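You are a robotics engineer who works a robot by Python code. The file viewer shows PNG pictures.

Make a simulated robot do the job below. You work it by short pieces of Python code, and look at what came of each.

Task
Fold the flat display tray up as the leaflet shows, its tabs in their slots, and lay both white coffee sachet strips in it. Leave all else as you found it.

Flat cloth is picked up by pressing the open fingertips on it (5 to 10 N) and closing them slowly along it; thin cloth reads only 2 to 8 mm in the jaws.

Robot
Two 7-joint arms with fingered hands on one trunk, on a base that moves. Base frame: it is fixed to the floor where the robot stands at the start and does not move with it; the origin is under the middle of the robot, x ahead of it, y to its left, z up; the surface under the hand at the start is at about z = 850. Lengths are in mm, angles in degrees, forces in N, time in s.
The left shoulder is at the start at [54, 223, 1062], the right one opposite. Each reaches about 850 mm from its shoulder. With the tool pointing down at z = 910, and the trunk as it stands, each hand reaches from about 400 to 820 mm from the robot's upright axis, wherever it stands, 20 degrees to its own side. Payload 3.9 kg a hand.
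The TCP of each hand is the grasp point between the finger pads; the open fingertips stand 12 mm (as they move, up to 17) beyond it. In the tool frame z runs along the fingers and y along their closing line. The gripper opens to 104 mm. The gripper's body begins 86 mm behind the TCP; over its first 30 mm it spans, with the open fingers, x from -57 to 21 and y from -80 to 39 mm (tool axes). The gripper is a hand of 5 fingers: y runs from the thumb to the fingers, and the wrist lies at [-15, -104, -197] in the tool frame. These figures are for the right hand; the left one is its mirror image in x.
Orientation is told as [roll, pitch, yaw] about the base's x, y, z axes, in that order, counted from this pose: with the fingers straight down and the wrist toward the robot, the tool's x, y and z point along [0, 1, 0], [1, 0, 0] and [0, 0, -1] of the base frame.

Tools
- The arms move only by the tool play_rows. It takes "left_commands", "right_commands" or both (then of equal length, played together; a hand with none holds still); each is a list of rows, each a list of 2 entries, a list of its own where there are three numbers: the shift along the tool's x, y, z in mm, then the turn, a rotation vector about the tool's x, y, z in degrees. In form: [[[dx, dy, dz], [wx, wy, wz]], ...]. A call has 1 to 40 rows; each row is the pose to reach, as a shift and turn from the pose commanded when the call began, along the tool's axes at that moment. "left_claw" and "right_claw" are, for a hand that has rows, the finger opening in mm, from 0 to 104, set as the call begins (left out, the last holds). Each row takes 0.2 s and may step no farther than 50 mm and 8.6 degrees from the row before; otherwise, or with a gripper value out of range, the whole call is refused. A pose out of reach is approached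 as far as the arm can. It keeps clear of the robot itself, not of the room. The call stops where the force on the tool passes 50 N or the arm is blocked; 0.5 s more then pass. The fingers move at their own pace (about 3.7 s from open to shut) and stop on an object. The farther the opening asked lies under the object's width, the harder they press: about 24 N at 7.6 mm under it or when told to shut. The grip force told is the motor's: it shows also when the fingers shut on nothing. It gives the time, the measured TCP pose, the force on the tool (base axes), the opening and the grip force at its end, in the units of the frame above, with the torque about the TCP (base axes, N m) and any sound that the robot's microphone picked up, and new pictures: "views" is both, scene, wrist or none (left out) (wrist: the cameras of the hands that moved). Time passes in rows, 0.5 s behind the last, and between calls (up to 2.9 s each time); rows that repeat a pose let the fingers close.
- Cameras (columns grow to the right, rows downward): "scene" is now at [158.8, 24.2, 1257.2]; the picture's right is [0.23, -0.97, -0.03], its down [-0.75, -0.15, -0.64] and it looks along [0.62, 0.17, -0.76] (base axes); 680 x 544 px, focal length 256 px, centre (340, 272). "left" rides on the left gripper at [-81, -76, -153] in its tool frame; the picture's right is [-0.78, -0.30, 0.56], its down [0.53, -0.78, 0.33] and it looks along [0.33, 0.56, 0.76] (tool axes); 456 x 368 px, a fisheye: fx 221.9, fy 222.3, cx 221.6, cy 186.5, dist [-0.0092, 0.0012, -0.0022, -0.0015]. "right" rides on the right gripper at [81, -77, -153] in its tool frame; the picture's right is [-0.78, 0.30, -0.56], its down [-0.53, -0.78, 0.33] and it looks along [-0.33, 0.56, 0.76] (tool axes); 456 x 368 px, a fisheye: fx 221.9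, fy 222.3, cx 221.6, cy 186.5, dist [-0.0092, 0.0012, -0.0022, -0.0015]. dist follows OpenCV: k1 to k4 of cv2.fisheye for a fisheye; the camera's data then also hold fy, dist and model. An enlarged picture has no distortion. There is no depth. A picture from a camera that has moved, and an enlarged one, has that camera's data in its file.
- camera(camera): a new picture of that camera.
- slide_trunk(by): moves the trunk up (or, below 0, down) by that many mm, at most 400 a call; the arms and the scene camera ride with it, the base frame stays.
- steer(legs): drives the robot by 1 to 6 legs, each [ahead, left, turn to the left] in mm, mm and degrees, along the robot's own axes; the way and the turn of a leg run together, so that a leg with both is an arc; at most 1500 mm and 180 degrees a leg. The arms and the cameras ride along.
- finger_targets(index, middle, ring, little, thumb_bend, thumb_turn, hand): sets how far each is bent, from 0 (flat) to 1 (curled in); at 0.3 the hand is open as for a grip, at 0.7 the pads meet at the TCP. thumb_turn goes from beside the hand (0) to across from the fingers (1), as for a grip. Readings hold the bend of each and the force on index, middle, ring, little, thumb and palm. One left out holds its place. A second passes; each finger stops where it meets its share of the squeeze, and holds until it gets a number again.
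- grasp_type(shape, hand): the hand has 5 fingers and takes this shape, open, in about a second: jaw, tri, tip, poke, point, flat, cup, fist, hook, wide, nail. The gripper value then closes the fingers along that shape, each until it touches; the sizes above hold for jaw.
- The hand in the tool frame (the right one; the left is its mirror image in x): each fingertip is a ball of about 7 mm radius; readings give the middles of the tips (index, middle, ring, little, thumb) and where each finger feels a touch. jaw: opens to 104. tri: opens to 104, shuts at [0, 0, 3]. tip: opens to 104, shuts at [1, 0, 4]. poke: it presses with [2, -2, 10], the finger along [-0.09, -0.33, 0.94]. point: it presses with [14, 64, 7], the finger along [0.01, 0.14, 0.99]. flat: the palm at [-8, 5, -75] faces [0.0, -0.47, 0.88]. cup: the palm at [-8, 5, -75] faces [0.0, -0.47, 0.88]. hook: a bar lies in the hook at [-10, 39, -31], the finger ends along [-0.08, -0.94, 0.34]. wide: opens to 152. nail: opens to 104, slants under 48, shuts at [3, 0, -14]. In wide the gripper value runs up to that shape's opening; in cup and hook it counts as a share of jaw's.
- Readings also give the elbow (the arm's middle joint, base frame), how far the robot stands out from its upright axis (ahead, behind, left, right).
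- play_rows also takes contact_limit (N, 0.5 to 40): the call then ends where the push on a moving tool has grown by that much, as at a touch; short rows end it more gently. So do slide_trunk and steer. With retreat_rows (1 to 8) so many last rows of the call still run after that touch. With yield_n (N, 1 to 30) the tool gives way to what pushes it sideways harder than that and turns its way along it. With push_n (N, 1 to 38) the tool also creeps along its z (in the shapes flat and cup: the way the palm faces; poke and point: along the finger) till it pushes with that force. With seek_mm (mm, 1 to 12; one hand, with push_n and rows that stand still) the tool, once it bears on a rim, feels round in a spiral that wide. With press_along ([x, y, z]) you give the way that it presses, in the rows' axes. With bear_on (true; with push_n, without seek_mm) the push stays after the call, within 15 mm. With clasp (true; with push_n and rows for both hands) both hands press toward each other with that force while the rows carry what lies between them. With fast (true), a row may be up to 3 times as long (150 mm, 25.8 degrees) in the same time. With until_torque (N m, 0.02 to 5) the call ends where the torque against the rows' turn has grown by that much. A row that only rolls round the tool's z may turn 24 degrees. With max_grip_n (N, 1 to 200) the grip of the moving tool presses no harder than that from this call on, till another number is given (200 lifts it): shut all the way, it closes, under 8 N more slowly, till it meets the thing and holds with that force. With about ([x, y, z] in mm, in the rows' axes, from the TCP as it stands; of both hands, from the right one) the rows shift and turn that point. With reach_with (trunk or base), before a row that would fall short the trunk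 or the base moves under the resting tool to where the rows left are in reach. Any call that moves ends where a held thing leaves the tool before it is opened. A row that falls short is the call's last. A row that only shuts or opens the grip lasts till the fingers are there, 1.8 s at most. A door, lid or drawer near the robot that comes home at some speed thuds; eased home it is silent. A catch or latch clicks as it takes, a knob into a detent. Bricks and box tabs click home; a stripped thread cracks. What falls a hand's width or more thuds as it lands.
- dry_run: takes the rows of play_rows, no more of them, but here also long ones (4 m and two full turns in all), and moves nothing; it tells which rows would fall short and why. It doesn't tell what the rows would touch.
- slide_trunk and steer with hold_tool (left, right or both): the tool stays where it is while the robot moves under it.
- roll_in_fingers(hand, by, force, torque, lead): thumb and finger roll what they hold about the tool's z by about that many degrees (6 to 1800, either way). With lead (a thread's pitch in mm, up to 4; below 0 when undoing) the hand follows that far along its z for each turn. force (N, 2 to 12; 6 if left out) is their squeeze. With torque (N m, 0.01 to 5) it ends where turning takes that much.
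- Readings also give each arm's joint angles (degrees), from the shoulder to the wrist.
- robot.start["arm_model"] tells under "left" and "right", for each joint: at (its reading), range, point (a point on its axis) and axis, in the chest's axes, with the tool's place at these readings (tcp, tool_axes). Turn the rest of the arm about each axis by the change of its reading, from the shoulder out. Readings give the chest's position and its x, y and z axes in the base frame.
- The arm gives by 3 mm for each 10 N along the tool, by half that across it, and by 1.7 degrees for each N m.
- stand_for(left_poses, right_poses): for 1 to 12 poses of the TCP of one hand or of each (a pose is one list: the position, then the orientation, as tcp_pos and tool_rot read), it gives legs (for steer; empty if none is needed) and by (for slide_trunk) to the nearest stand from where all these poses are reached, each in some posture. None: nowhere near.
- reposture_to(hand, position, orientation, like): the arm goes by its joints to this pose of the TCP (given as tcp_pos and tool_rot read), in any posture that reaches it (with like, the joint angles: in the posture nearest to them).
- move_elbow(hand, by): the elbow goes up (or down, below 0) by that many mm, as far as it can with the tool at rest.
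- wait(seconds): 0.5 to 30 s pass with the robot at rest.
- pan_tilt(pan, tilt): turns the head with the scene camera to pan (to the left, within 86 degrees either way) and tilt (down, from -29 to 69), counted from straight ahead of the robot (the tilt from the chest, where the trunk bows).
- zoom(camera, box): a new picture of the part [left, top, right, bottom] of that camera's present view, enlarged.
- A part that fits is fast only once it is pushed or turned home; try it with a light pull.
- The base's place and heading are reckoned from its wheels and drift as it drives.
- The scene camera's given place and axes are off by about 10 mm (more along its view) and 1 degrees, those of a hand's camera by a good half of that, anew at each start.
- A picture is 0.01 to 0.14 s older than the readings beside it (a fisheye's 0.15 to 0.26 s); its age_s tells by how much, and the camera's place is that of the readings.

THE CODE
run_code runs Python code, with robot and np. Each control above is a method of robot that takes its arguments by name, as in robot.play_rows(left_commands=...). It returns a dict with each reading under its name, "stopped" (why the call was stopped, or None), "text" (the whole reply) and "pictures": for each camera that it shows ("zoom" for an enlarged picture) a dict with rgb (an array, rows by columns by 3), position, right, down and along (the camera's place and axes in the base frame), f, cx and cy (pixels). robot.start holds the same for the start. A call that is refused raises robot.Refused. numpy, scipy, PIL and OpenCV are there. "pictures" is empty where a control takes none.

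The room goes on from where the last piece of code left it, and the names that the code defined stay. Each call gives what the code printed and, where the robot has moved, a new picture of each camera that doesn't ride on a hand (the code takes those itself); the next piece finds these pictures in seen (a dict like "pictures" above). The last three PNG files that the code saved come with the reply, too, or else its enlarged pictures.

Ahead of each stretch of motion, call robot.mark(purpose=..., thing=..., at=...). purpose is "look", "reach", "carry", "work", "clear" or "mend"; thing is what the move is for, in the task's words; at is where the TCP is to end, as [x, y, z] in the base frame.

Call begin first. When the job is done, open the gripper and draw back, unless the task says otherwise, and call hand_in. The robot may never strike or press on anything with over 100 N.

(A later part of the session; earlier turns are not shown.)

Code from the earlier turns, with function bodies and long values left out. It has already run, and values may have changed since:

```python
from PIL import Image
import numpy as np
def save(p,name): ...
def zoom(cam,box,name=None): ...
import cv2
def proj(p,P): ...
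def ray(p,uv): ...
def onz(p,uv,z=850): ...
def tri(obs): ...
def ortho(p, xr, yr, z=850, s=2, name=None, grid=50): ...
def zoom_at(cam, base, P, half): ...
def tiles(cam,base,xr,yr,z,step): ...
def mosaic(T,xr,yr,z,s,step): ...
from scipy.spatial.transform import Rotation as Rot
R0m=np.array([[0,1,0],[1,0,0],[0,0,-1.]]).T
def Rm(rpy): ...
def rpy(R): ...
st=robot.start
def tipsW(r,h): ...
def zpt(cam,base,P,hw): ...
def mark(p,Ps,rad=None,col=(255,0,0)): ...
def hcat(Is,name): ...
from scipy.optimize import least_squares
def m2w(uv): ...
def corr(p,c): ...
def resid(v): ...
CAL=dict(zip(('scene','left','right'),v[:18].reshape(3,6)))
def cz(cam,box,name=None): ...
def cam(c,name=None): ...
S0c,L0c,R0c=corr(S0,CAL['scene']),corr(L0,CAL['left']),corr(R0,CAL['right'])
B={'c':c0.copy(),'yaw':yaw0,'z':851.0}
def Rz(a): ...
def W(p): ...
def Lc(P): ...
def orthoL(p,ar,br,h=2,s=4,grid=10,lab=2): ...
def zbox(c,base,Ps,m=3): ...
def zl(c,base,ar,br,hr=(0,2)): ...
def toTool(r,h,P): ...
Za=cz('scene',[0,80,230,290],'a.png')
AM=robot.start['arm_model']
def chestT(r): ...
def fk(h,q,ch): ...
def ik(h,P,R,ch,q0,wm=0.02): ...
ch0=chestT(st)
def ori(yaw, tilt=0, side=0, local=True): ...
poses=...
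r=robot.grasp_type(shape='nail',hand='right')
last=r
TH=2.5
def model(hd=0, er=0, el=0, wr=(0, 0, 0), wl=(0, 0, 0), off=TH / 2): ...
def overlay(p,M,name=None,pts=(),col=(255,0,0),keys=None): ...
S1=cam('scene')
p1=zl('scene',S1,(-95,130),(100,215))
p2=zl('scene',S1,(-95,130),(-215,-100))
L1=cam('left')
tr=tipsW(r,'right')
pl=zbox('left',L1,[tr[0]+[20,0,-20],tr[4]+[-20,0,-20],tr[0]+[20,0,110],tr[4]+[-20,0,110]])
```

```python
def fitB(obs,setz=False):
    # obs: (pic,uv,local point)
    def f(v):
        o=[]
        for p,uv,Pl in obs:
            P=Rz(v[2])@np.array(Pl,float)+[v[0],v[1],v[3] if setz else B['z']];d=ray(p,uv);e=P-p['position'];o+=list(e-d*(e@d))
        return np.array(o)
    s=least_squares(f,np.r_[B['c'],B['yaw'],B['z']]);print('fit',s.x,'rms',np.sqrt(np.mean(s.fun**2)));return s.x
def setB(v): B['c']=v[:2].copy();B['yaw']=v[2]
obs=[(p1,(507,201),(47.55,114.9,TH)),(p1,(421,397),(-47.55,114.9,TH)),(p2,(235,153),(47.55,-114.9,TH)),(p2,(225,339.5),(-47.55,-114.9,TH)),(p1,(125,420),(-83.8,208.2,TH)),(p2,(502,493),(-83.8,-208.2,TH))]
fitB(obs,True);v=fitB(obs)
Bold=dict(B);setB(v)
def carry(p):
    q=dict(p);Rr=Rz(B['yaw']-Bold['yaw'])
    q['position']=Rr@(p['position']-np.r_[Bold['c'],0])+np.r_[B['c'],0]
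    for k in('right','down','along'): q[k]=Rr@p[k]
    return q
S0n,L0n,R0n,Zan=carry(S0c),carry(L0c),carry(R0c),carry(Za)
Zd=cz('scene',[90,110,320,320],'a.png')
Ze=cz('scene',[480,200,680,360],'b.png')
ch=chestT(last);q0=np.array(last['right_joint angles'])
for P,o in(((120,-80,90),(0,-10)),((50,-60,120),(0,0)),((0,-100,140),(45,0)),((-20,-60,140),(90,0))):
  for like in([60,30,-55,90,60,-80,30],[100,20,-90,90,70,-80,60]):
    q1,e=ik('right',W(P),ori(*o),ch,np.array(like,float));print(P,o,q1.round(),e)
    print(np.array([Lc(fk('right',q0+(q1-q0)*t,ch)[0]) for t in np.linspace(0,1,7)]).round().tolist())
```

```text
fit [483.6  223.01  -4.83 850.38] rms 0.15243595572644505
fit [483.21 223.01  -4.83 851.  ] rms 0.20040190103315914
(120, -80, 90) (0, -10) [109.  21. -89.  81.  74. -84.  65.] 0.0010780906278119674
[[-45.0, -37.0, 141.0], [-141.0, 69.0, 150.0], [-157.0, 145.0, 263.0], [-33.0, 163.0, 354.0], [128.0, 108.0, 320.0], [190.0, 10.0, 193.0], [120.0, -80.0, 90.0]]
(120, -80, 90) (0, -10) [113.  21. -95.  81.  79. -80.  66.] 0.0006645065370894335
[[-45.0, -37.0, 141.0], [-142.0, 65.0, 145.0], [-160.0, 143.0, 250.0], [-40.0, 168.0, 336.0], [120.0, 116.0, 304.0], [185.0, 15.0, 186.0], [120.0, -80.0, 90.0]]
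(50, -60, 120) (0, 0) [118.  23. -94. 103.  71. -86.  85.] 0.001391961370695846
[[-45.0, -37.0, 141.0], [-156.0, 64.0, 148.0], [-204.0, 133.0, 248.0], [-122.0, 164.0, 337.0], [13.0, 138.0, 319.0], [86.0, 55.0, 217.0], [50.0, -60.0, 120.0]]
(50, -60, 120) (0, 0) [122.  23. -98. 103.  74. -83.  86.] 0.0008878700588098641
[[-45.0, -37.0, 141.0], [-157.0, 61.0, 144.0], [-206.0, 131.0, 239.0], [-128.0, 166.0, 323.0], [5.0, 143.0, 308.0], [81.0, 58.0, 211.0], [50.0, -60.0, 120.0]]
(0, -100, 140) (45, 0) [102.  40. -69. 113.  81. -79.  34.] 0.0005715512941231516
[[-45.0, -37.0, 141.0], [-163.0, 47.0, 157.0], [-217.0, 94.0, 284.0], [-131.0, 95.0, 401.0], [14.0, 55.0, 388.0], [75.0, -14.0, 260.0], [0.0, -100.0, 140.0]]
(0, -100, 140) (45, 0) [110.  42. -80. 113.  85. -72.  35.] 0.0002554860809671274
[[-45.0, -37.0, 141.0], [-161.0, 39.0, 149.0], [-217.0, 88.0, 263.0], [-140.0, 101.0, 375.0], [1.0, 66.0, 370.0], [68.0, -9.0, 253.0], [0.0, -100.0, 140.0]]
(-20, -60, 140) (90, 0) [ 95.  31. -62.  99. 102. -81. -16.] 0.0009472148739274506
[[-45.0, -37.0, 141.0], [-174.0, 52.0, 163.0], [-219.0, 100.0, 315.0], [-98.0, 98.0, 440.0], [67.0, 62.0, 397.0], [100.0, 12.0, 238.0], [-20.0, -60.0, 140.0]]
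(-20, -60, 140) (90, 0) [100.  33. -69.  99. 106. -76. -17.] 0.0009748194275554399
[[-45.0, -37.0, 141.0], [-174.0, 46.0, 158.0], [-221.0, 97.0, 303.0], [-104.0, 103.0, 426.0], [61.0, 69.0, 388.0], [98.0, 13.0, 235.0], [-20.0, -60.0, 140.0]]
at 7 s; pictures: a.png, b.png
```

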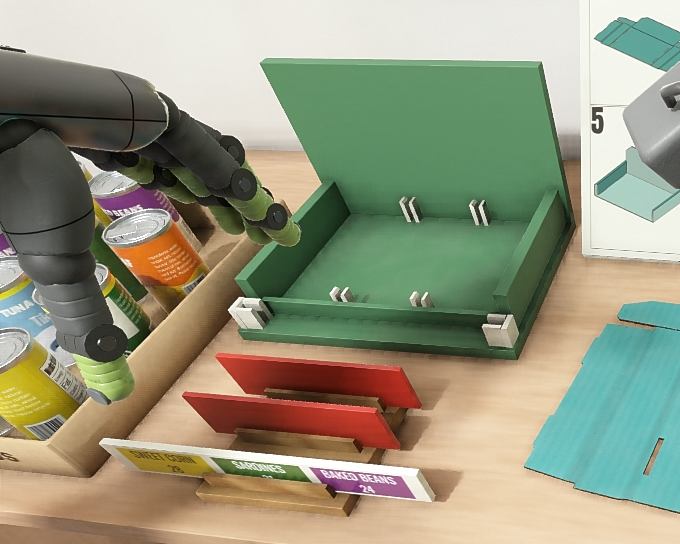

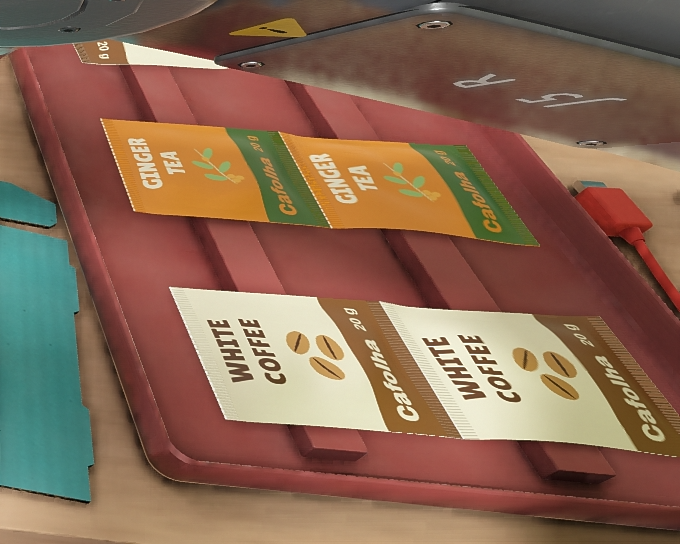

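```python
from scipy.spatial.transform import Slerp, RotationSpline
from scipy.interpolate import PchipInterpolator
for n,o in {'rail top R':((341,487),(421,470)),'rail top L':((90,480),(104,439)),'div1':((315,450),(377,408)),'div2':((351,417),(402,367)),'rack side front':((532,349),(509,296)),'rack back top':((537,129),(542,63))}.items():
    X,res=tri([(Zan,o[0]),(Zd,o[1])]);print(n,Lc(X),round(res[0],1))
CMD={}
def meas(h,r=None):
    r=r or last; return np.array(r[h+'_tcp_pos'],float),Rm(r[h+'_tool_rot'])
for h in('left','right'): CMD[h]=meas(h)
def ang(Ra,Rb): return np.degrees(Rot.from_matrix(Ra.T@Rb).magnitude())
def path(h,wps,v=30,w=7,n=None,ease=True,start=None):
    wps=[start or CMD[h]]+list(wps)
    d=[max(np.linalg.norm(wps[i+1][0]-wps[i][0])/v,ang(wps[i][1],wps[i+1][1])/w,1e-3) for i in range(len(wps)-1)]
    s=np.r_[0,np.cumsum(d)]
    P=PchipInterpolator(s,np.array([p for p,_ in wps]));RS=Slerp(s,Rot.from_matrix([r for _,r in wps]))
    if n is None: n=int(np.ceil(s[-1]*(1.35 if ease else 1)))+(1 if ease else 0)
    u=np.arange(1,n+1)/n
    if ease:
        e=0.22;vm=1/(1-e);u=np.where(u<e,vm*u*u/(2*e),np.where(u>1-e,1-vm*(1-u)**2/(2*e),vm*(u-e/2)))
    return [(P(t),RS(t).as_matrix()) for t in np.clip(u*s[-1],0,s[-1])]
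def rows(h,poses):
    P0,R0_=CMD[h]
    return [[(R0_.T@(p-P0)).round(3).tolist(),np.degrees(Rot.from_matrix(R0_.T@r).as_rotvec()).round(3).tolist()] for p,r in poses]
def show(r,hs=('left','right')):
    print('t',r['t'],'stopped:',r['stopped'])
    known=set(robot.start)|{'pictures'}
    for k in r:
        if k not in known: print('  *',k,r[k])
    for h in hs:
        P,R=meas(h,r)
        print(' ',h,'tcpL',Lc(P).round(1),'cmdL',Lc(CMD[h][0]).round(1),'rot',r[h+'_tool_rot'],'F(L)',(np.array(r[h+'_wrist_force'])@Rz(B['yaw'])).round(1),'gap',r[h+'_finger_gap'],'ff',r[h+'_finger forces'])
        print('    tipsL',Lc(tipsW(r,h))[[0,1,2,4]].round(1).tolist(),'q',np.round(r[h+'_joint angles']).tolist(),'elb',np.round(r[h+'_elbow']).tolist())
def play(left=None,right=None,dry=False,sync=False,**kw):
    global last
    a={}
    if left is not None and right is not None:
        n=max(len(left),len(right));left=left+[left[-1]]*(n-len(left));right=right+[right[-1]]*(n-len(right))
    if left is not None: a['left_commands']=rows('left',left)
    if right is not None: a['right_commands']=rows('right',right)
    if dry: print(robot.dry_run(**a)['text']);return
    r=robot.play_rows(**a,**kw);last=r
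    for h,ps in(('left',left),('right',right)):
        if ps is not None: CMD[h]=meas(h,r) if (r['stopped'] or sync or 'push_n' in kw or 'yield_n' in kw) else ps[-1]
    show(r);return r
def handpts(h,P,R,tips=None):
    t=np.array(tips if tips is not None else last[h+'_fingertips'],float).copy()
    if h=='left' and tips is None: t[:,0]*=-1
    S=[]
    def seg(a,b,ra,rb,n=5):
        for u in np.linspace(0,1,n): S.append(np.r_[np.array(a)*(1-u)+np.array(b)*u,ra*(1-u)+rb*u])
    seg((-15,-104,-197),(-15,-68,-149),50,42,3)
    mcp=[(10,31,-84),(-13,31,-84),(-32,24,-88),(-47,12,-94)]
    for m,tp,L1,L2 in zip(mcp,t[:4],(48,50,50,44),(44,48,48,38)):
        seg((m[0]*.5-8,-45,-135),m,24,13)
        m=np.array(m,float);d=tp-m;D=np.linalg.norm(d);u=d/D;L2=L2*min(1,(D/(L1+L2))**.5);D=min(D,L1+L2-.01)
        x=(L1**2-L2**2+D*D)/(2*D);y=np.sqrt(max(L1**2-x*x,0));nn=np.array([0,u[2],-u[1]]);pip=m+u*x+nn*y
        seg(m,pip,11,10);seg(pip,tp,10,7.5)
    seg((0,-32,-100),(0,(t[4][1]-32)/2-10,-48),19,12);seg((0,(t[4][1]-32)/2-10,-48),t[4],11,8.5)
    seg((87,-87,-167),(87,-87,-167),28,28,1);seg((87,-87,-167),(20,-80,-165),12,12,4)
    S=np.array(S)
    if h=='left': S[:,0]*=-1
    return S[:,:3]@R.T+P,S[:,3]
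def gapLR(pl,pr,tl_=None,tr_=None):
    A,ra=handpts('left',*pl,tl_);Bq,rb=handpts('right',*pr,tr_)
    return (np.linalg.norm(A[:,None]-Bq[None],axis=2)-ra[:,None]-rb[None]).min()
def gapLeaf(h,p,tips=None):
    A,ra=handpts(h,*p,tips);A=Lc(A)
    return (((210-0.133*A[:,1]+0.35*A[:,2])-A[:,0])/1.068-ra).min()
pL=path('left',[(W((-70,110,110)),ori(-65)),(W((-50,30,32)),ori(-90))],v=32,w=7.5)
pR=path('right',[(W((150,-70,45)),ori(0,-12))],n=14)
print(len(pL),[round(gapLR(a,pR[min(i,len(pR)-1)])) for i,a in enumerate(pL)],gapLeaf('right',pR[-1]))
play(pL,pR,dry=True)
```

```text
rail top R [-156.36  211.64  100.53] 3.6
rail top L [-176.42  488.21   52.24] 1.2
div1 [-127.11  265.31   98.75] 2.0
div2 [-91.08 271.19  97.22] 3.2
rack side front [120.77 334.76 -18.31] 2.0
rack back top [218.05 299.11 170.33] 0.5
19 [140, 146, 156, 169, 156, 143, 129, 120, 112, 107, 108, 108, 109, 101, 93, 93, 93, 92, 92] 14.660333862944718
every row is in reach
left fingertips at the last pose, as now bent (base frame): [[425.0, 199.0, 883.0], [442.0, 197.0, 882.0], [459.0, 194.0, 886.0], [474.0, 196.0, 905.0], [441.0, 315.0, 884.0]]
right fingertips at the last pose, as now bent (base frame): [[682.0, 135.0, 883.0], [631.0, 130.0, 943.0], [628.0, 114.0, 952.0], [628.0, 103.0, 959.0], [567.0, 144.0, 907.0]]
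at 9 s; pictures: scene
```

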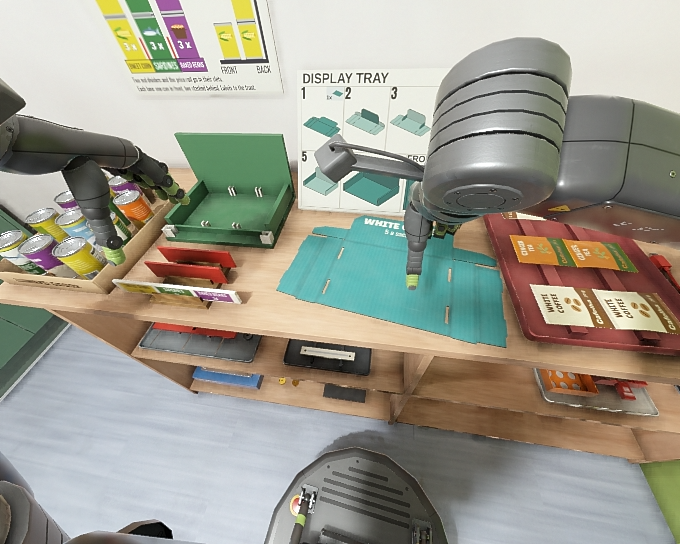

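```python
for n,o in {'rail top R':((378,398),(421,470)),'div1':((322,446),(377,408)),'div2':((362,414),(402,367)),'rack side front':((499,339),(509,296))}.items():
    X,res=tri([(Zan,o[0]),(Zd,o[1])]);print(n,Lc(X),round(res[0],1))
robot.mark(purpose='reach',thing='back wall of the display tray',at=pR[-1][0].round().tolist())
r=play(pL,pR,right_claw=34)
print(r['right_fingertips'],r['right_bend'])
tr=tipsW(r,'right')
S1,L1,R1=cam('scene'),cam('left'),cam('right')
box=[tr[0]+[30,0,-25],tr[4]+[-30,0,-25],tr[0]+[40,0,60],tr[4]+[-30,0,60]]
pl=zbox('left',L1,box);pr=zbox('right',R1,[tr[0]+[20,0,-15],tr[4]+[-20,0,-15],tr[0]+[25,0,30],tr[4]+[-20,0,30]]);ps=zbox('scene',S1,box)
hcat([overlay(pl,{},None,tr),overlay(pr,{},None,tr)],'a.png');overlay(ps,{},'b.png',tr)
hcat([overlay(L1,model()),overlay(R1,model())],'c.png')
```

```text
rail top R [-154.11  167.25  155.6 ] 32.9
div1 [-120.39  273.23   91.45] 0.3
div2 [-78.2  286.07  82.81] 1.6
rack side front [ 45.34 272.47  58.03] 4.3
t 14.5 stopped: None
  * left joints allow a turn about the tool's z of [150.0, -180.0]
  * right joints allow a turn about the tool's z of [70.0, -40.0]
  left tcpL [-49.5  28.2  34.1] cmdL [-50.  30.  32.] rot [-0.1, -0.1, -94.7] F(L) [0.7 0.7 0.3] gap 103.7 ff [0.1, 0.0, 0.0, 0.1, 0.0, 0.1]
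    tipsL [[-54.7, -30.1, 31.5], [-38.4, -30.1, 30.3], [-21.0, -31.8, 34.7], [-49.5, 88.0, 31.9]] q [69.0, 32.0, -46.0, 107.0, 91.0, -89.0, -29.0] elb [312.0, 578.0, 932.0]
  right tcpL [148.6 -69.9  46. ] cmdL [150. -70.  45.] rot [-0.1, 11.6, -4.6] F(L) [-0.3 -0.2  0.1] gap 33.0 ff [0.0, 0.1, 0.1, 0.0, 0.1, 0.0]
    tipsL [[174.9, -67.3, 53.6], [154.8, -78.2, 93.0], [152.6, -94.4, 101.7], [127.5, -67.8, 65.4]] q [101.0, 17.0, -84.0, 72.0, -112.0, 84.0, -120.0] elb [372.0, -104.0, 1077.0]
[[2.5, 24.2, -12.7], [-8.4, -3.4, -47.3], [-24.6, -7.4, -55.3], [-36.2, -7.4, -61.6], [2.2, -24.6, -14.8]] [0.69, 0.93, 0.95, 0.96, 0.49, 1.0]
at 15 s; pictures: scene, a.png, b.png, c.png
```

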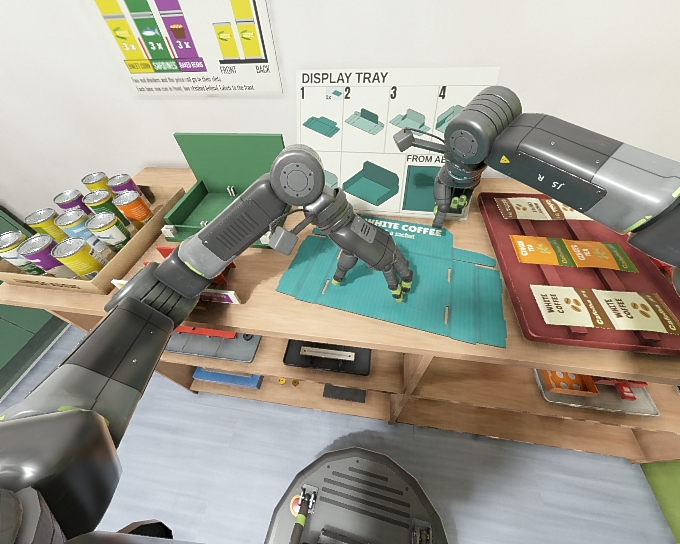

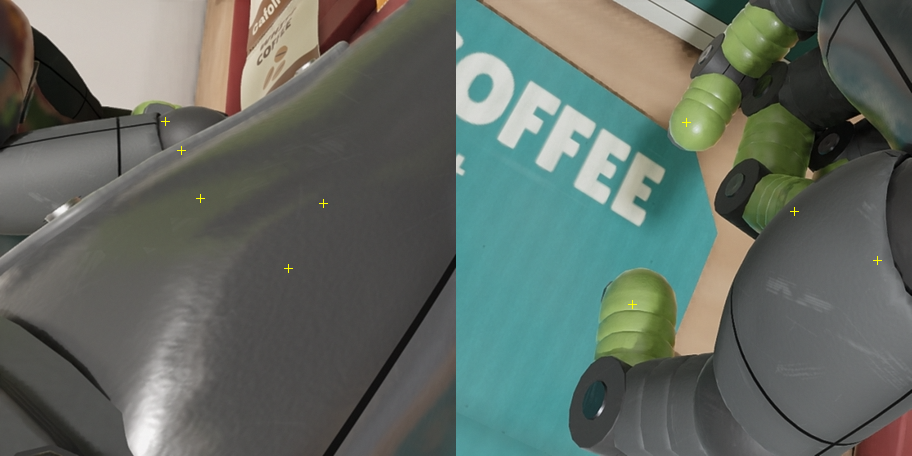

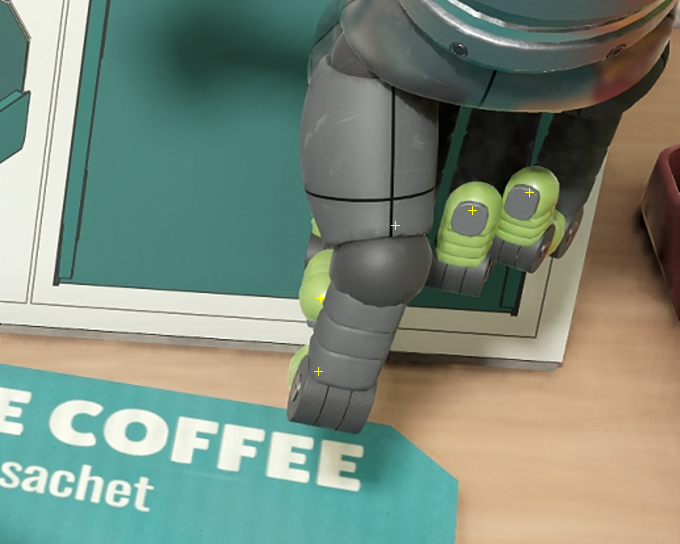

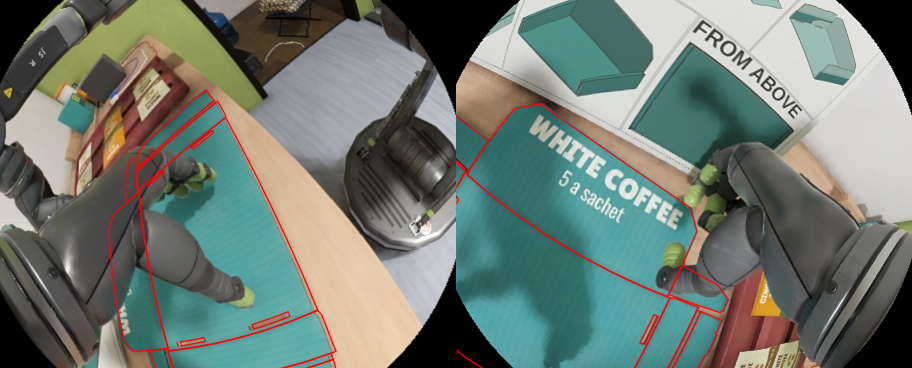

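```python
for n,o in {'rail top R':((374,502),(421,470)),'rail top L':((90,479),(104,439)),'rail bot R':((390,534),(433,501)),'div1 L':((170,436),(183,393)),'div2 L':((211,402),(215,354)),'div2 botR':((408,452),(421,407))}.items():
    X,res=tri([(Zan,o[0]),(Zd,o[1])]);print(n,X,Lc(X),round(res[0],1))
def onplane(p,uv,P0,n):
    d=ray(p,uv);return p['position']+d*((P0-p['position'])@n)/(d@n)
P,R=meas('right')
X,res=tri([(pr,(139,398)),(ps,(298,402))]);print('tIP',toTool(last,'right',X),res)
pa=zpt('right',R1,tr[0]+R@[0,8,-12],30);pb=zpt('right',R1,tr[4]+R@[0,-8,-3],28)
pa,pb=corr(pa,CAL['right']),corr(pb,CAL['right'])
hcat([overlay(pa,{},None,tr),overlay(pb,{},None,tr)],'a.png')
cz('scene',[90,200,290,360],'b.png')
q1=zl('left',L1,(-95,70),(100,130));q2=zl('left',L1,(-95,-20),(-215,-100));q3=zl('right',R1,(130,195),(-125,0))
hcat([overlay(q,model()) for q in(q1,q2,q3)],'c.png')
```

```text
rail top R [372.92 483.43 899.06] [-131.84  250.2    48.06] 0.9
rail top L [348.54 723.47 904.07] [-176.36  487.33   53.07] 0.8
rail bot R [363.12 478.75 874.91] [-141.2   244.71   23.91] 0.0
div1 L [394.16 686.73 912.17] [-127.8   454.57   61.17] 0.2
div2 L [437.36 694.64 909.21] [-85.42 466.09  58.21] 0.5
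div2 botR [449.39 537.45 865.19] [-60.19 310.47  14.19] 0.2
tIP [  5.84 -45.58 -16.58] [np.float64(1.1550306074161127), np.float64(1.1550306074162366)]
at 15 s; pictures: a.png, b.png, c.png
```

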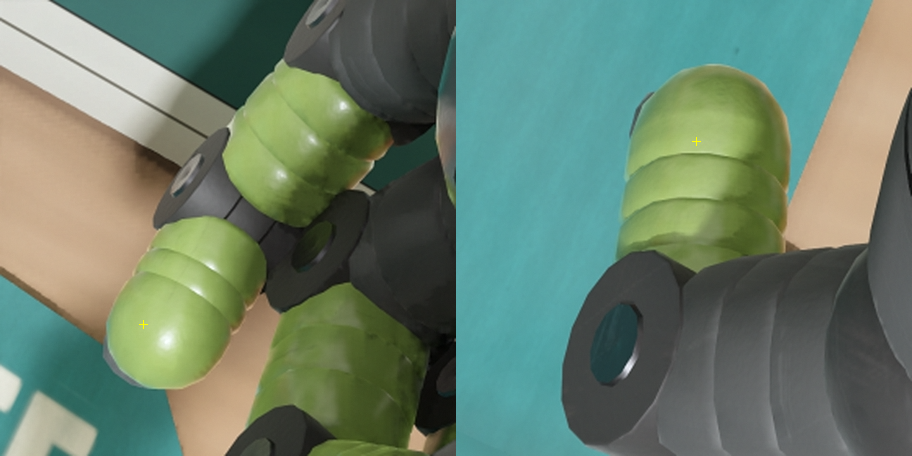

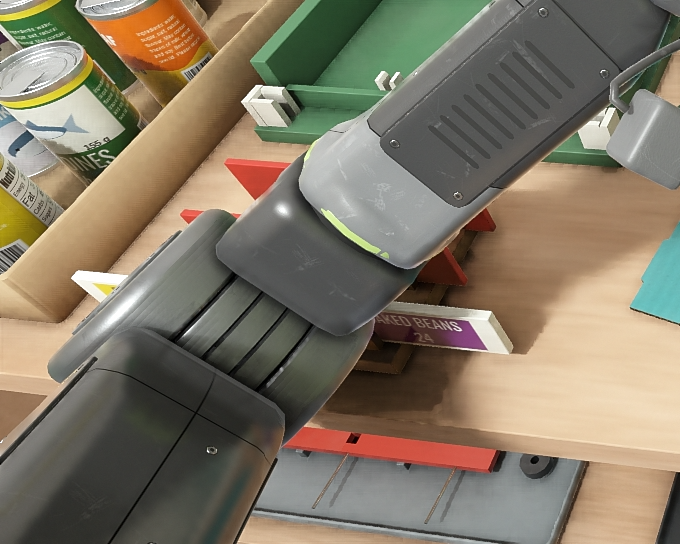

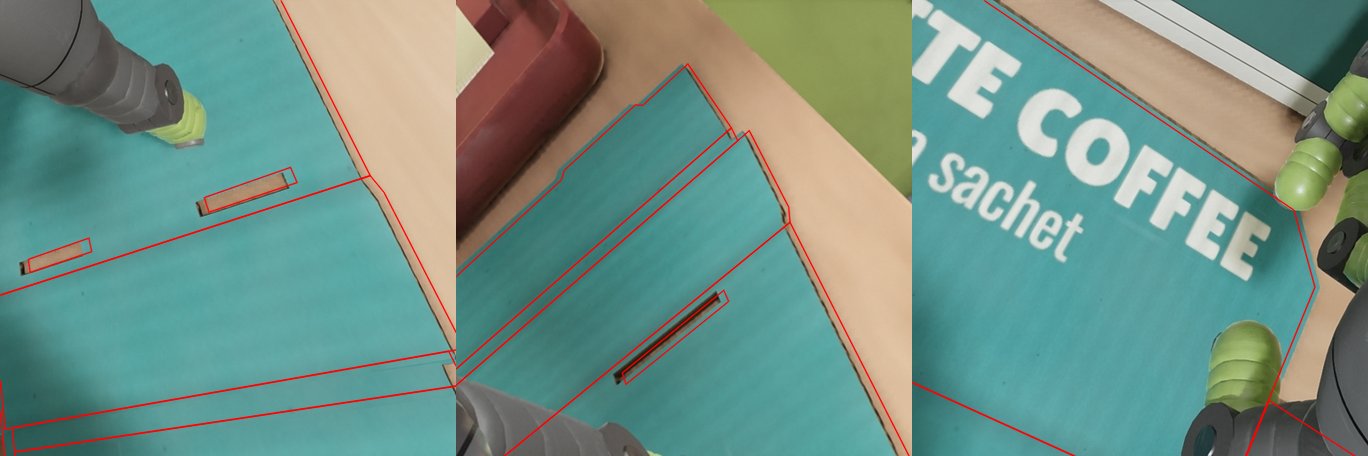

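```python
P,R=meas('right')
for n,p,uv,x in(('DIP',pa,(186,178),12.5),('PIP',pa,(322,12),15),('tIP',pb,(158,343),10.5),('tip',pa,(167,328),2.5),('ttip',pb,(252,142),2.2)):
    print(n,toTool(last,'right',onplane(p,uv,P+R[:,0]*x,R[:,0])))
pz=cz('scene',[90,200,290,360]);print('rail check',proj(pz,np.array([372.9,483.4,899.1])),proj(pz,np.array([363.1,478.75,874.9])))
robot.mark(purpose='reach',thing='floor of the display tray',at=W((-50,30,14)).round().tolist())
r=robot.move_elbow(hand='left',by=110);last=r;show(r)
r=play(left=path('left',[(W((-50,30,8)),ori(-90))],v=3,ease=False),contact_limit=7)
print(r['text'])
```

```text
DIP [ 12.5   30.88 -29.83]
PIP [ 15.    41.22 -50.45]
tIP [ 10.5  -47.87 -27.09]
tip [  2.5   21.73 -18.14]
ttip [  2.2  -24.99 -17.25]
rail check [494.63 310.76] [510.16 353.09]
t 15.9 stopped: None
  left tcpL [-49.4  28.3  34.4] cmdL [-50.  30.  32.] rot [-0.1, -0.1, -94.7] F(L) [-0.2  0.3  0.1] gap 103.7 ff [0.0, 0.0, 0.1, 0.0, 0.0, 0.0]
    tipsL [[-54.6, -30.0, 31.8], [-38.3, -30.0, 30.6], [-20.9, -31.7, 35.0], [-49.4, 88.1, 32.2]] q [94.0, 42.0, -79.0, 107.0, 108.0, -66.0, -32.0] elb [312.0, 623.0, 1042.0]
  right tcpL [148.7 -70.   46.1] cmdL [150. -70.  45.] rot [-0.1, 11.6, -4.6] F(L) [-0.1  0.4 -0.1] gap 33.0 ff [0.0, 0.1, 0.0, 0.0, 0.1, 0.0]
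    tipsL [[175.0, -67.4, 53.7], [154.9, -78.3, 93.1], [152.7, -94.5, 101.8], [127.6, -67.9, 65.5]] q [101.0, 17.0, -84.0, 72.0, -112.0, 84.0, -120.0] elb [372.0, -107.0, 1077.0]
t 18.1 stopped: None
  * left_touch [None, [8.4, 61.6, 10.8], None, None, None]
  * left joints allow a turn about the tool's z of [150.0, -180.0]
  left tcpL [-49.6  30.6  12.4] cmdL [-50.  30.   8.] rot [0.0, -0.3, -94.7] F(L) [-0.2  0.1  2.5] gap 103.4 ff [0.1, 3.0, 0.0, 0.1, 0.0, 0.0]
    tipsL [[-54.8, -27.7, 10.0], [-38.5, -27.7, 8.8], [-21.1, -29.4, 13.2], [-49.6, 90.4, 10.0]] q [92.0, 42.0, -81.0, 107.0, 106.0, -64.0, -34.0] elb [311.0, 622.0, 1035.0]
  right tcpL [148.3 -70.1  46.5] cmdL [150. -70.  45.] rot [-0.1, 11.6, -4.6] F(L) [ 0.5  0.4 -1.2] gap 33.0 ff [0.1, 0.1, 0.0, 0.0, 0.0, 0.0]
    tipsL [[174.6, -67.4, 54.1], [154.5, -78.4, 93.5], [152.3, -94.6, 102.2], [127.2, -67.9, 65.9]] q [101.0, 17.0, -84.0, 72.0, -112.0, 84.0, -120.0] elb [372.0, -107.0, 1077.0]
t: 18.1
left_tcp_pos: [436.4, 257.7, 863.4]
left_tool_rot: [0.0, -0.3, -94.7]
left_wrist_force: [-0.2, 0.1, 2.5]
left_torque: [-0.21, -0.01, 0.03]
left_finger_gap: 103.4
left_grasp_force: 0.0
left_shape: jaw
left_bend: [0.3, 0.3, 0.3, 0.3, 0.3, 0.97]
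left_finger forces: [0.1, 3.0, 0.0, 0.1, 0.0, 0.0]
left_fingertips: [[-5.4, 58.3, 2.7], [10.9, 58.3, 3.9], [28.3, 60.1, -0.5], [42.7, 56.9, -19.1], [0.1, -59.8, 2.1]]
left_touch: [-, [8.4, 61.6, 10.8], -, -, -]
left_joint angles: [91.8, 42.3, -80.9, 107.2, 106.1, -63.7, -33.9]
left_elbow: [310.7, 622.1, 1034.8]
right_tcp_pos: [625.1, 140.7, 897.5]
right_tool_rot: [-0.1, 11.6, -4.6]
right_wrist_force: [0.5, 0.4, -1.2]
right_torque: [-0.01, -0.02, 0.01]
right_finger_gap: 33.0
right_grasp_force: 0.0
right_shape: nail
right_bend: [0.69, 0.93, 0.95, 0.96, 0.49, 1.0]
right_finger forces: [0.1, 0.1, 0.0, 0.0, 0.0, 0.0]
right_fingertips: [[2.5, 24.2, -12.7], [-8.4, -3.4, -47.3], [-24.6, -7.4, -55.3], [-36.2, -7.4, -61.6], [2.2, -24.6, -14.8]]
right_joint angles: [101.0, 16.9, -83.8, 72.1, -112.1, 84.3, -120.5]
right_elbow: [371.8, -106.8, 1076.6]
left joints allow a turn about the tool's z of: [150.0, -180.0]
trunk travel left (down, up): [-185.0, 206.0]
robot x, y, heading: [2.1, 196.5, -0.2]
stands out: [697.0, 420.0, 498.0, 369.0]
chest position: [17.1, 196.0, 1067.1]
chest axes: [[0.9879, -0.003, -0.1548], [0.0029, 1.0, -0.0007], [0.1549, 0.0002, 0.9879]]
head pan, tilt: [13.4, 41.3]
at 18 s; pictures: scene, 134_zoom.png
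```

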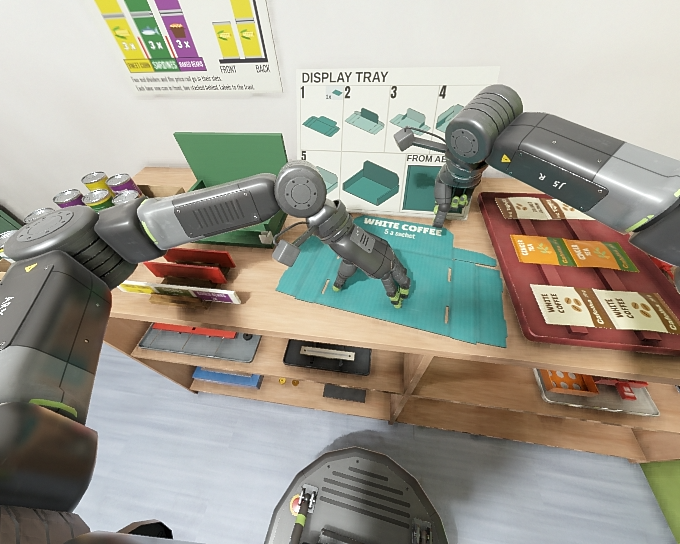

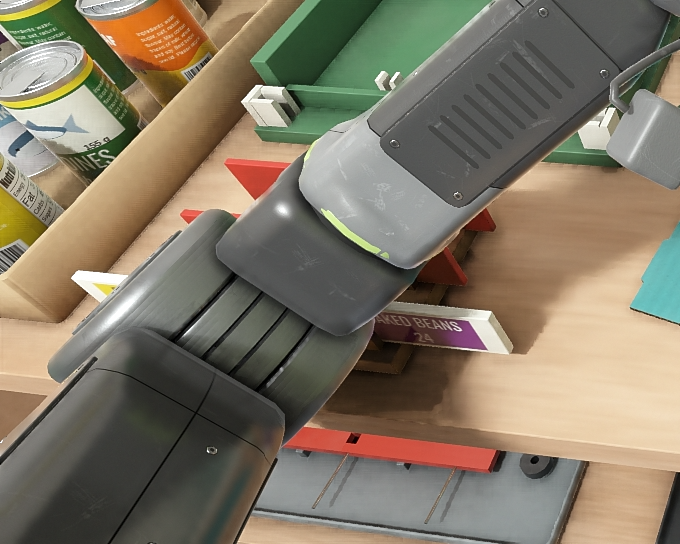

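```python
robot.mark(purpose='work',thing='flat display tray',at=W((-72,40,12)).round().tolist())
pL=path('left',[(W((-50,30,4)),ori(-90))],n=2,ease=False)
pL+=path('left',[(W((-72,40,4)),ori(-90))],n=6,start=pL[-1])
pL+=path('left',[(W((-72,40,1.5)),ori(-90))],n=2,start=pL[-1],ease=False)
r=play(left=pL);print(r.get('left_touch'))
B['z']=850.2
S1=cam('scene');L1=cam('left');R1=cam('right')
Bold=dict(B);B['c']=W((-22,10,0))[:2]
p1=zl('scene',S1,(-95,130),(100,215));overlay(p1,model(),'a.png')
p2=zl('scene',S1,(-95,130),(-215,-100));overlay(p2,model(),'b.png')
q1=zl('left',L1,(-95,70),(100,130));q2=zl('left',L1,(-95,-20),(-215,-100));q3=zl('right',R1,(130,240),(-125,0))
hcat([overlay(q,model()) for q in(q1,q2,q3)],'c.png')
```

```text
t 20.6 stopped: None
  * left_touch [None, [7.9, 64.1, 11.4], None, None, [-1.4, -61.0, 7.9]]
  * left joints allow a turn about the tool's z of [160.0, -170.0]
  left tcpL [-69.8  37.4  11. ] cmdL [-72.   40.    1.5] rot [0.4, -1.4, -94.6] F(L) [ 2.1 -1.6 11.4] gap 98.9 ff [0.1, 9.3, 0.1, 0.1, 2.0, 0.1]
    tipsL [[-75.0, -20.9, 9.7], [-58.2, -23.6, 9.2], [-41.3, -22.5, 13.2], [-71.2, 97.8, 8.8]] q [90.0, 46.0, -80.0, 112.0, 105.0, -62.0, -33.0] elb [295.0, 639.0, 1030.0]
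  right tcpL [148.3 -70.4  46.3] cmdL [150. -70.  45.] rot [-0.1, 11.6, -4.6] F(L) [-0.9 -0.1  0.1] gap 33.0 ff [0.0, 0.0, 0.0, 0.0, 0.0, 0.0]
    tipsL [[174.6, -67.7, 53.9], [154.6, -78.7, 93.3], [152.3, -94.9, 102.0], [127.2, -68.2, 65.7]] q [101.0, 17.0, -84.0, 72.0, -112.0, 84.0, -121.0] elb [371.0, -102.0, 1078.0]
[None, [7.9, 64.1, 11.4], None, None, [-1.4, -61.0, 7.9]]
at 21 s; pictures: scene, a.png, b.png, c.png
```

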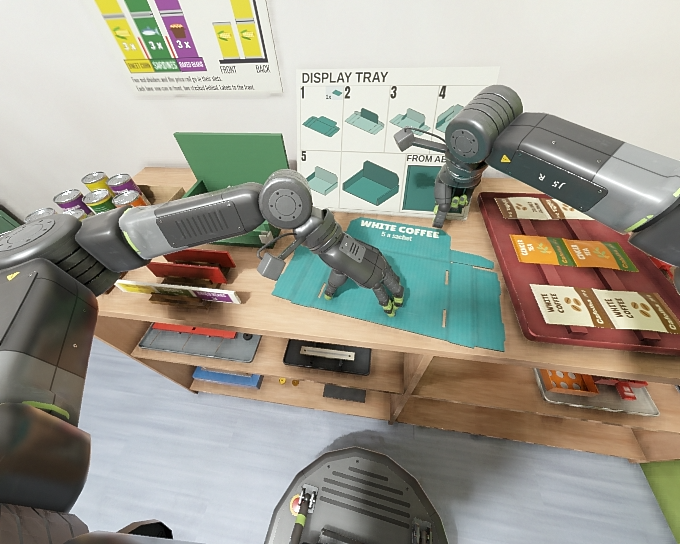

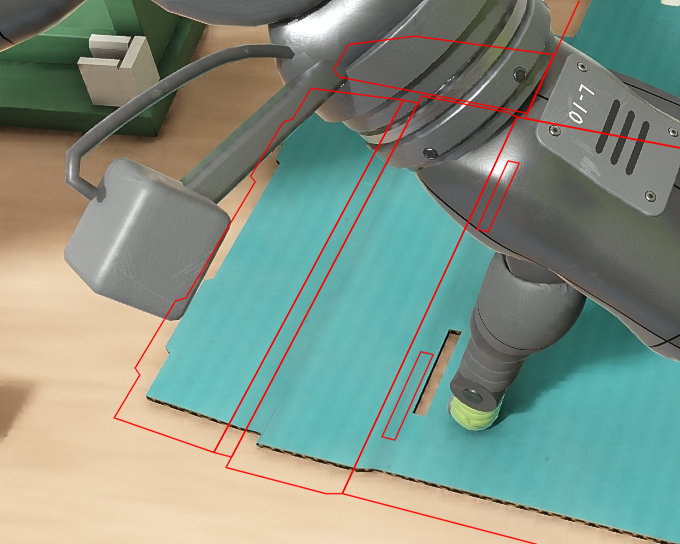

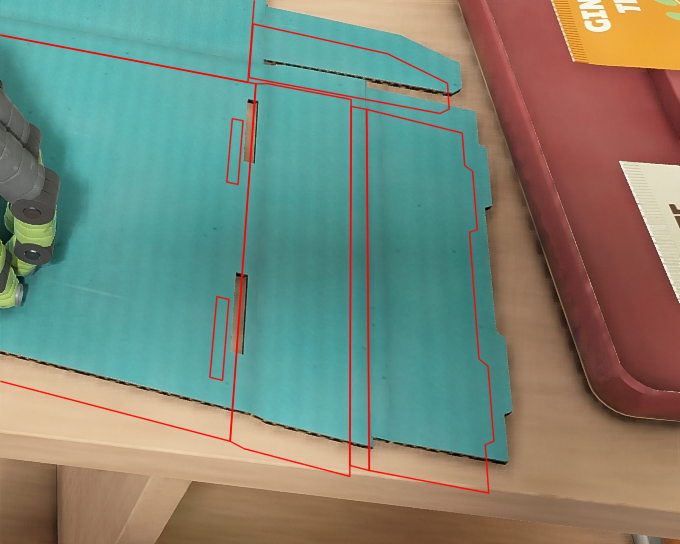

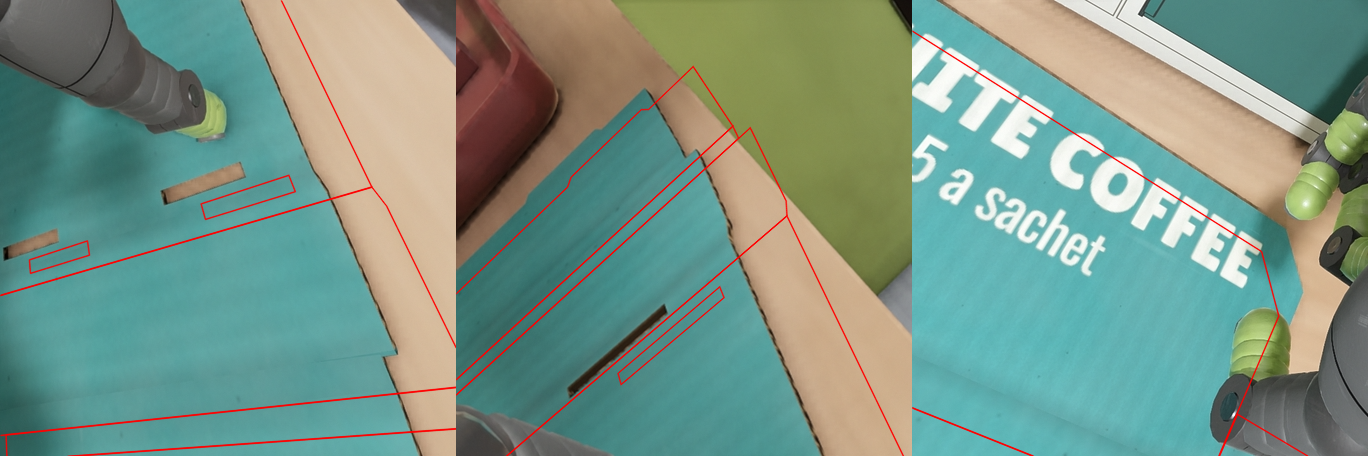

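```python
obsS=[(p1,(437,373),(-47.55,114.9,TH)),(p2,(250.5,131),(47.55,-114.9,TH)),(p2,(239,313.5),(-47.55,-114.9,TH)),(p1,(146,397),(-83.8,208.2,TH)),(p2,(506,461),(-83.8,-208.2,TH))]
vS=fitB(obsS)
obsL=[(q1,(202,184),(-47.55,114.9,TH)),(q2,(617-456,351),(-47.55,-114.9,TH)),(q2,(645-456,89),(-83.8,-208.2,TH))]
vL=fitB(obsL);fitB(obsL,True)
LEAF=dict(c=Bold['c'].copy(),yaw=Bold['yaw'])
def gapLeaf(h,p,tips=None):
    A,ra=handpts(h,*p,tips);A=(A-np.r_[LEAF['c'],851])@Rz(LEAF['yaw'])
    return (((210-0.133*A[:,1]+0.35*A[:,2])-A[:,0])/1.068-ra).min()
setB(vS)
q3=zl('right',R1,(160,250),(-125,-20),(0,3));orthoL(q3,(160,250),(-125,-20),2.5,8,10,1).save('a.png')
p3=zl('scene',S1,(160,250),(-125,-20),(0,3));orthoL(p3,(160,250),(-125,-20),2.5,8,10,1).save('b.png')
print(Lc(tipsW(last,'right')))
```

```text
fit [473.84 227.84  -4.4  850.2 ] rms 0.11554010286956556
fit [477.24 225.01  -4.6  850.2 ] rms 0.5091797116506729
fit [476.65 225.96  -4.51 851.67] rms 0.1046590776099625
[[ 183.79  -73.16   54.67]
 [ 163.67  -83.93   94.13]
 [ 161.31 -100.11  102.8 ]
 [ 162.54 -111.7   108.99]
 [ 136.41  -73.29   66.54]]
at 21 s; pictures: a.png, b.png
```

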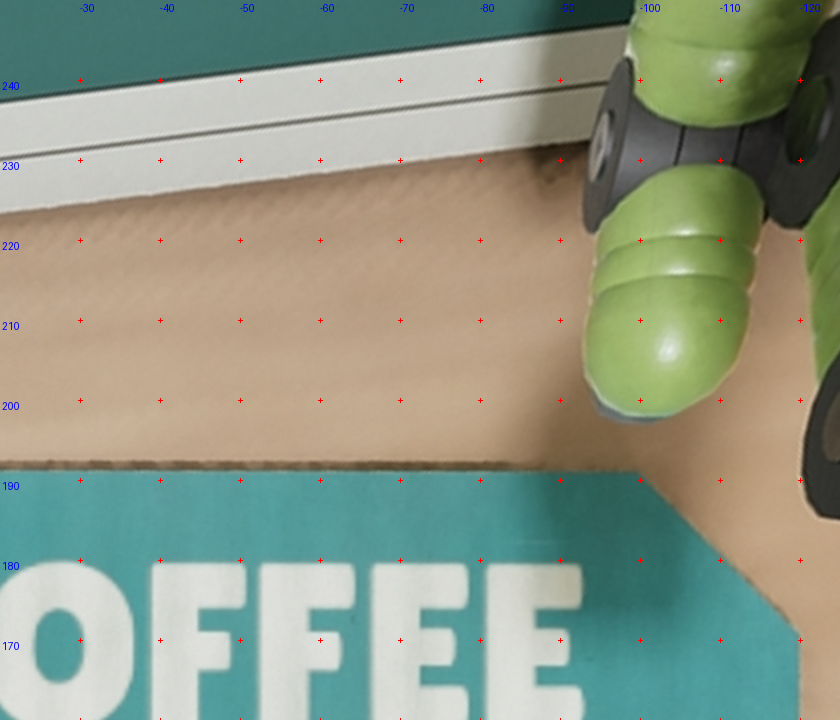

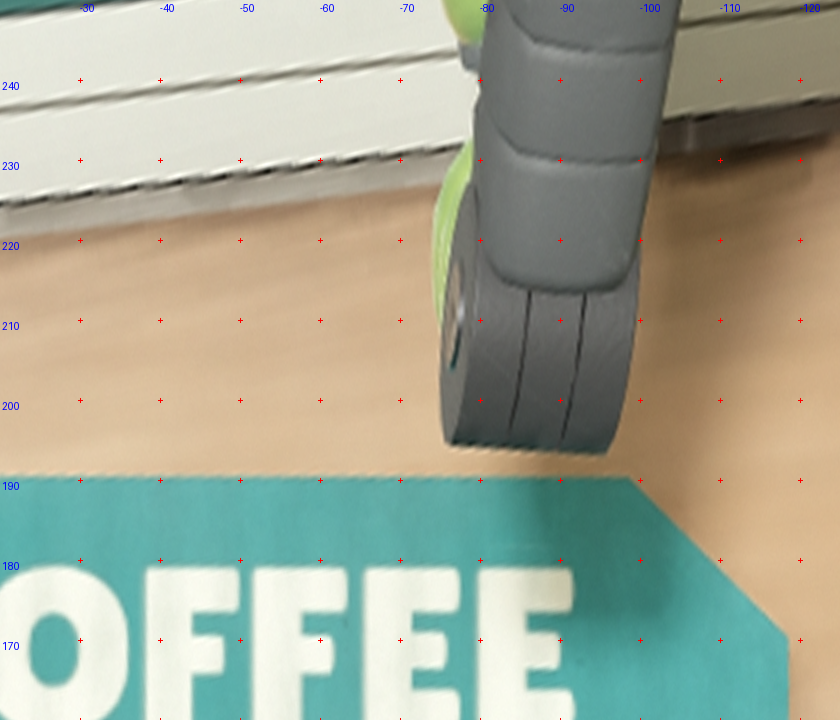

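```python
def tp(pl,R,t): return (W(pl)-R@np.asarray(t,float),R)
tI=np.array([2.5,24.2,-12.7]);Rh=ori(0,-14)
robot.mark(purpose='reach',thing='back wall of the display tray',at=tp((201,-78,8),Rh,tI)[0].round().tolist())
print(gapLeaf('right',tp((201,-78,8),Rh,tI)))
pR=path('right',[tp((200,-78,28),Rh,tI),tp((201,-78,14),Rh,tI)],n=5)
pR+=path('right',[tp((201,-78,4.5),Rh,tI)],n=4,start=pR[-1],ease=False)
r=play(right=pR,contact_limit=4)
R1=cam('right');tr=tipsW(r,'right')
pa=corr(zpt('right',R1,tr[0],35),CAL['right']);overlay(pa,model(),'a.png',tr)
print(r['right_fingertips'])
```

```text
-5.927192462141012
t 23.7 stopped: None
  * left_touch [None, [8.1, 61.3, 11.6], None, None, [-2.5, -60.0, 8.0]]
  * right_touch [[3.7, 59.9, -39.0], None, None, None, None]
  * right joints allow a turn about the tool's z of [60.0, -30.0]
  left tcpL [-60.8  33.3  12. ] cmdL [-62.   36.5   2.3] rot [0.4, -1.3, -94.7] F(L) [ 0.9 -3.3 13.3] gap 95.7 ff [0.1, 10.2, 0.0, 0.1, 2.4, 0.1]
    tipsL [[-66.5, -25.0, 10.6], [-50.4, -24.5, 9.4], [-32.8, -26.9, 14.1], [-60.1, 89.7, 8.8]] q [90.0, 46.0, -80.0, 112.0, 106.0, -62.0, -33.0] elb [295.0, 639.0, 1030.0]
  right tcpL [174.1 -81.5   0.7] cmdL [174.4 -80.5  -2. ] rot [0.2, 13.6, -4.5] F(L) [-2.2  0.8  2.3] gap 33.0 ff [2.4, 0.0, 0.0, 0.1, 0.0, 0.1]
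    tipsL [[200.6, -79.1, 7.4], [181.9, -90.1, 47.4], [179.9, -106.3, 56.1], [153.7, -79.3, 20.9]] q [97.0, 16.0, -85.0, 66.0, -113.0, 80.0, -124.0] elb [375.0, -100.0, 1052.0]
[[2.5, 24.2, -12.7], [-8.4, -3.4, -47.3], [-24.6, -7.4, -55.3], [-36.2, -7.4, -61.6], [2.2, -24.6, -14.8]]
at 24 s; pictures: scene, a.png
```

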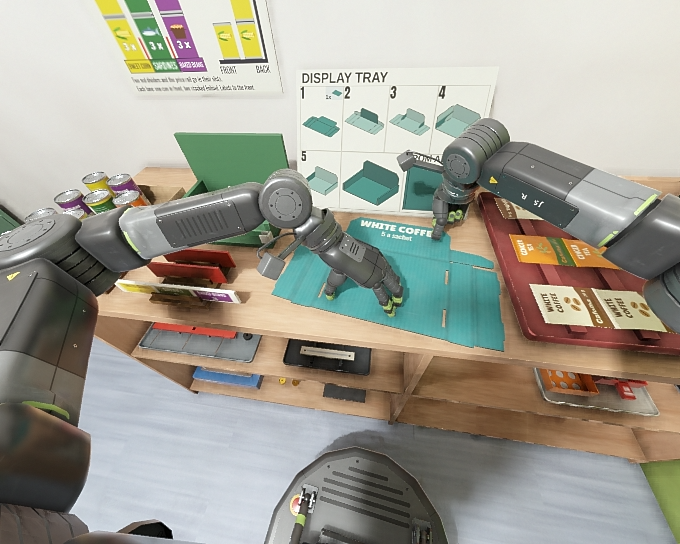

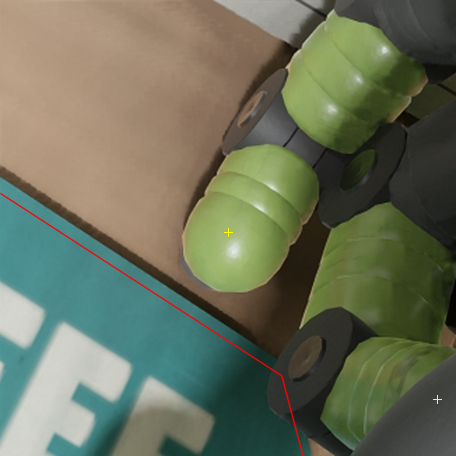

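```python
Rh=ori(0,-8)
pR=path('right',[tp((200.5,-78,4.5),Rh,tI)],n=3,ease=False);pR+=[pR[-1]]*4
def along(h,v): return (CMD[h][1].T@(Rz(B['yaw'])@np.array(v,float))).round(4).tolist()
r=play(right=pR,push_n=3.5,press_along=along('right',(0,0,-1)))
R1=cam('right');tr=tipsW(r,'right')
pa=corr(zpt('right',R1,tr[0],35),CAL['right']);overlay(pa,model(),'a.png',tr)
print(r['right_fingertips'])
```

```text
t 27.9 stopped: None
  * left_mean force [1.16, -1.7, 12.51]
  * left_touch [None, [8.4, 62.1, 10.8], None, None, [-3.4, -60.8, 8.5]]
  * right_mean force [0.38, -0.24, 2.17]
  * right_touch [[5.0, 29.1, -8.0], None, None, None, None]
  * right joints allow a turn about the tool's z of [70.0, -40.0]
  left tcpL [-61.2  33.3  11.9] cmdL [-62.   36.5   2.3] rot [0.4, -1.2, -94.7] F(L) [ 1.5 -1.  12.6] gap 94.1 ff [0.0, 9.9, 0.0, 0.0, 2.7, 0.0]
    tipsL [[-66.9, -25.0, 10.4], [-50.6, -26.3, 9.9], [-33.2, -27.0, 13.9], [-60.3, 89.3, 8.3]] q [90.0, 46.0, -80.0, 112.0, 106.0, -62.0, -33.0] elb [295.0, 639.0, 1030.0]
  right tcpL [175.6 -81.1  -2.1] cmdL [175.6 -81.1  -2.1] rot [0.1, 7.9, -4.2] F(L) [ 0.4 -0.8  2.9] gap 34.2 ff [3.3, 0.1, 0.0, 0.0, 0.0, 0.0]
    tipsL [[201.0, -79.1, 8.2], [178.8, -89.6, 45.2], [175.9, -105.8, 53.6], [153.3, -79.0, 15.9]] q [96.0, 18.0, -87.0, 73.0, -118.0, 77.0, -119.0] elb [370.0, -112.0, 1049.0]
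[[2.0, 23.8, -13.7], [-8.4, -3.4, -47.3], [-24.6, -7.4, -55.3], [-36.2, -7.4, -61.6], [2.2, -24.6, -14.8]]
at 29 s; pictures: scene, a.png
```

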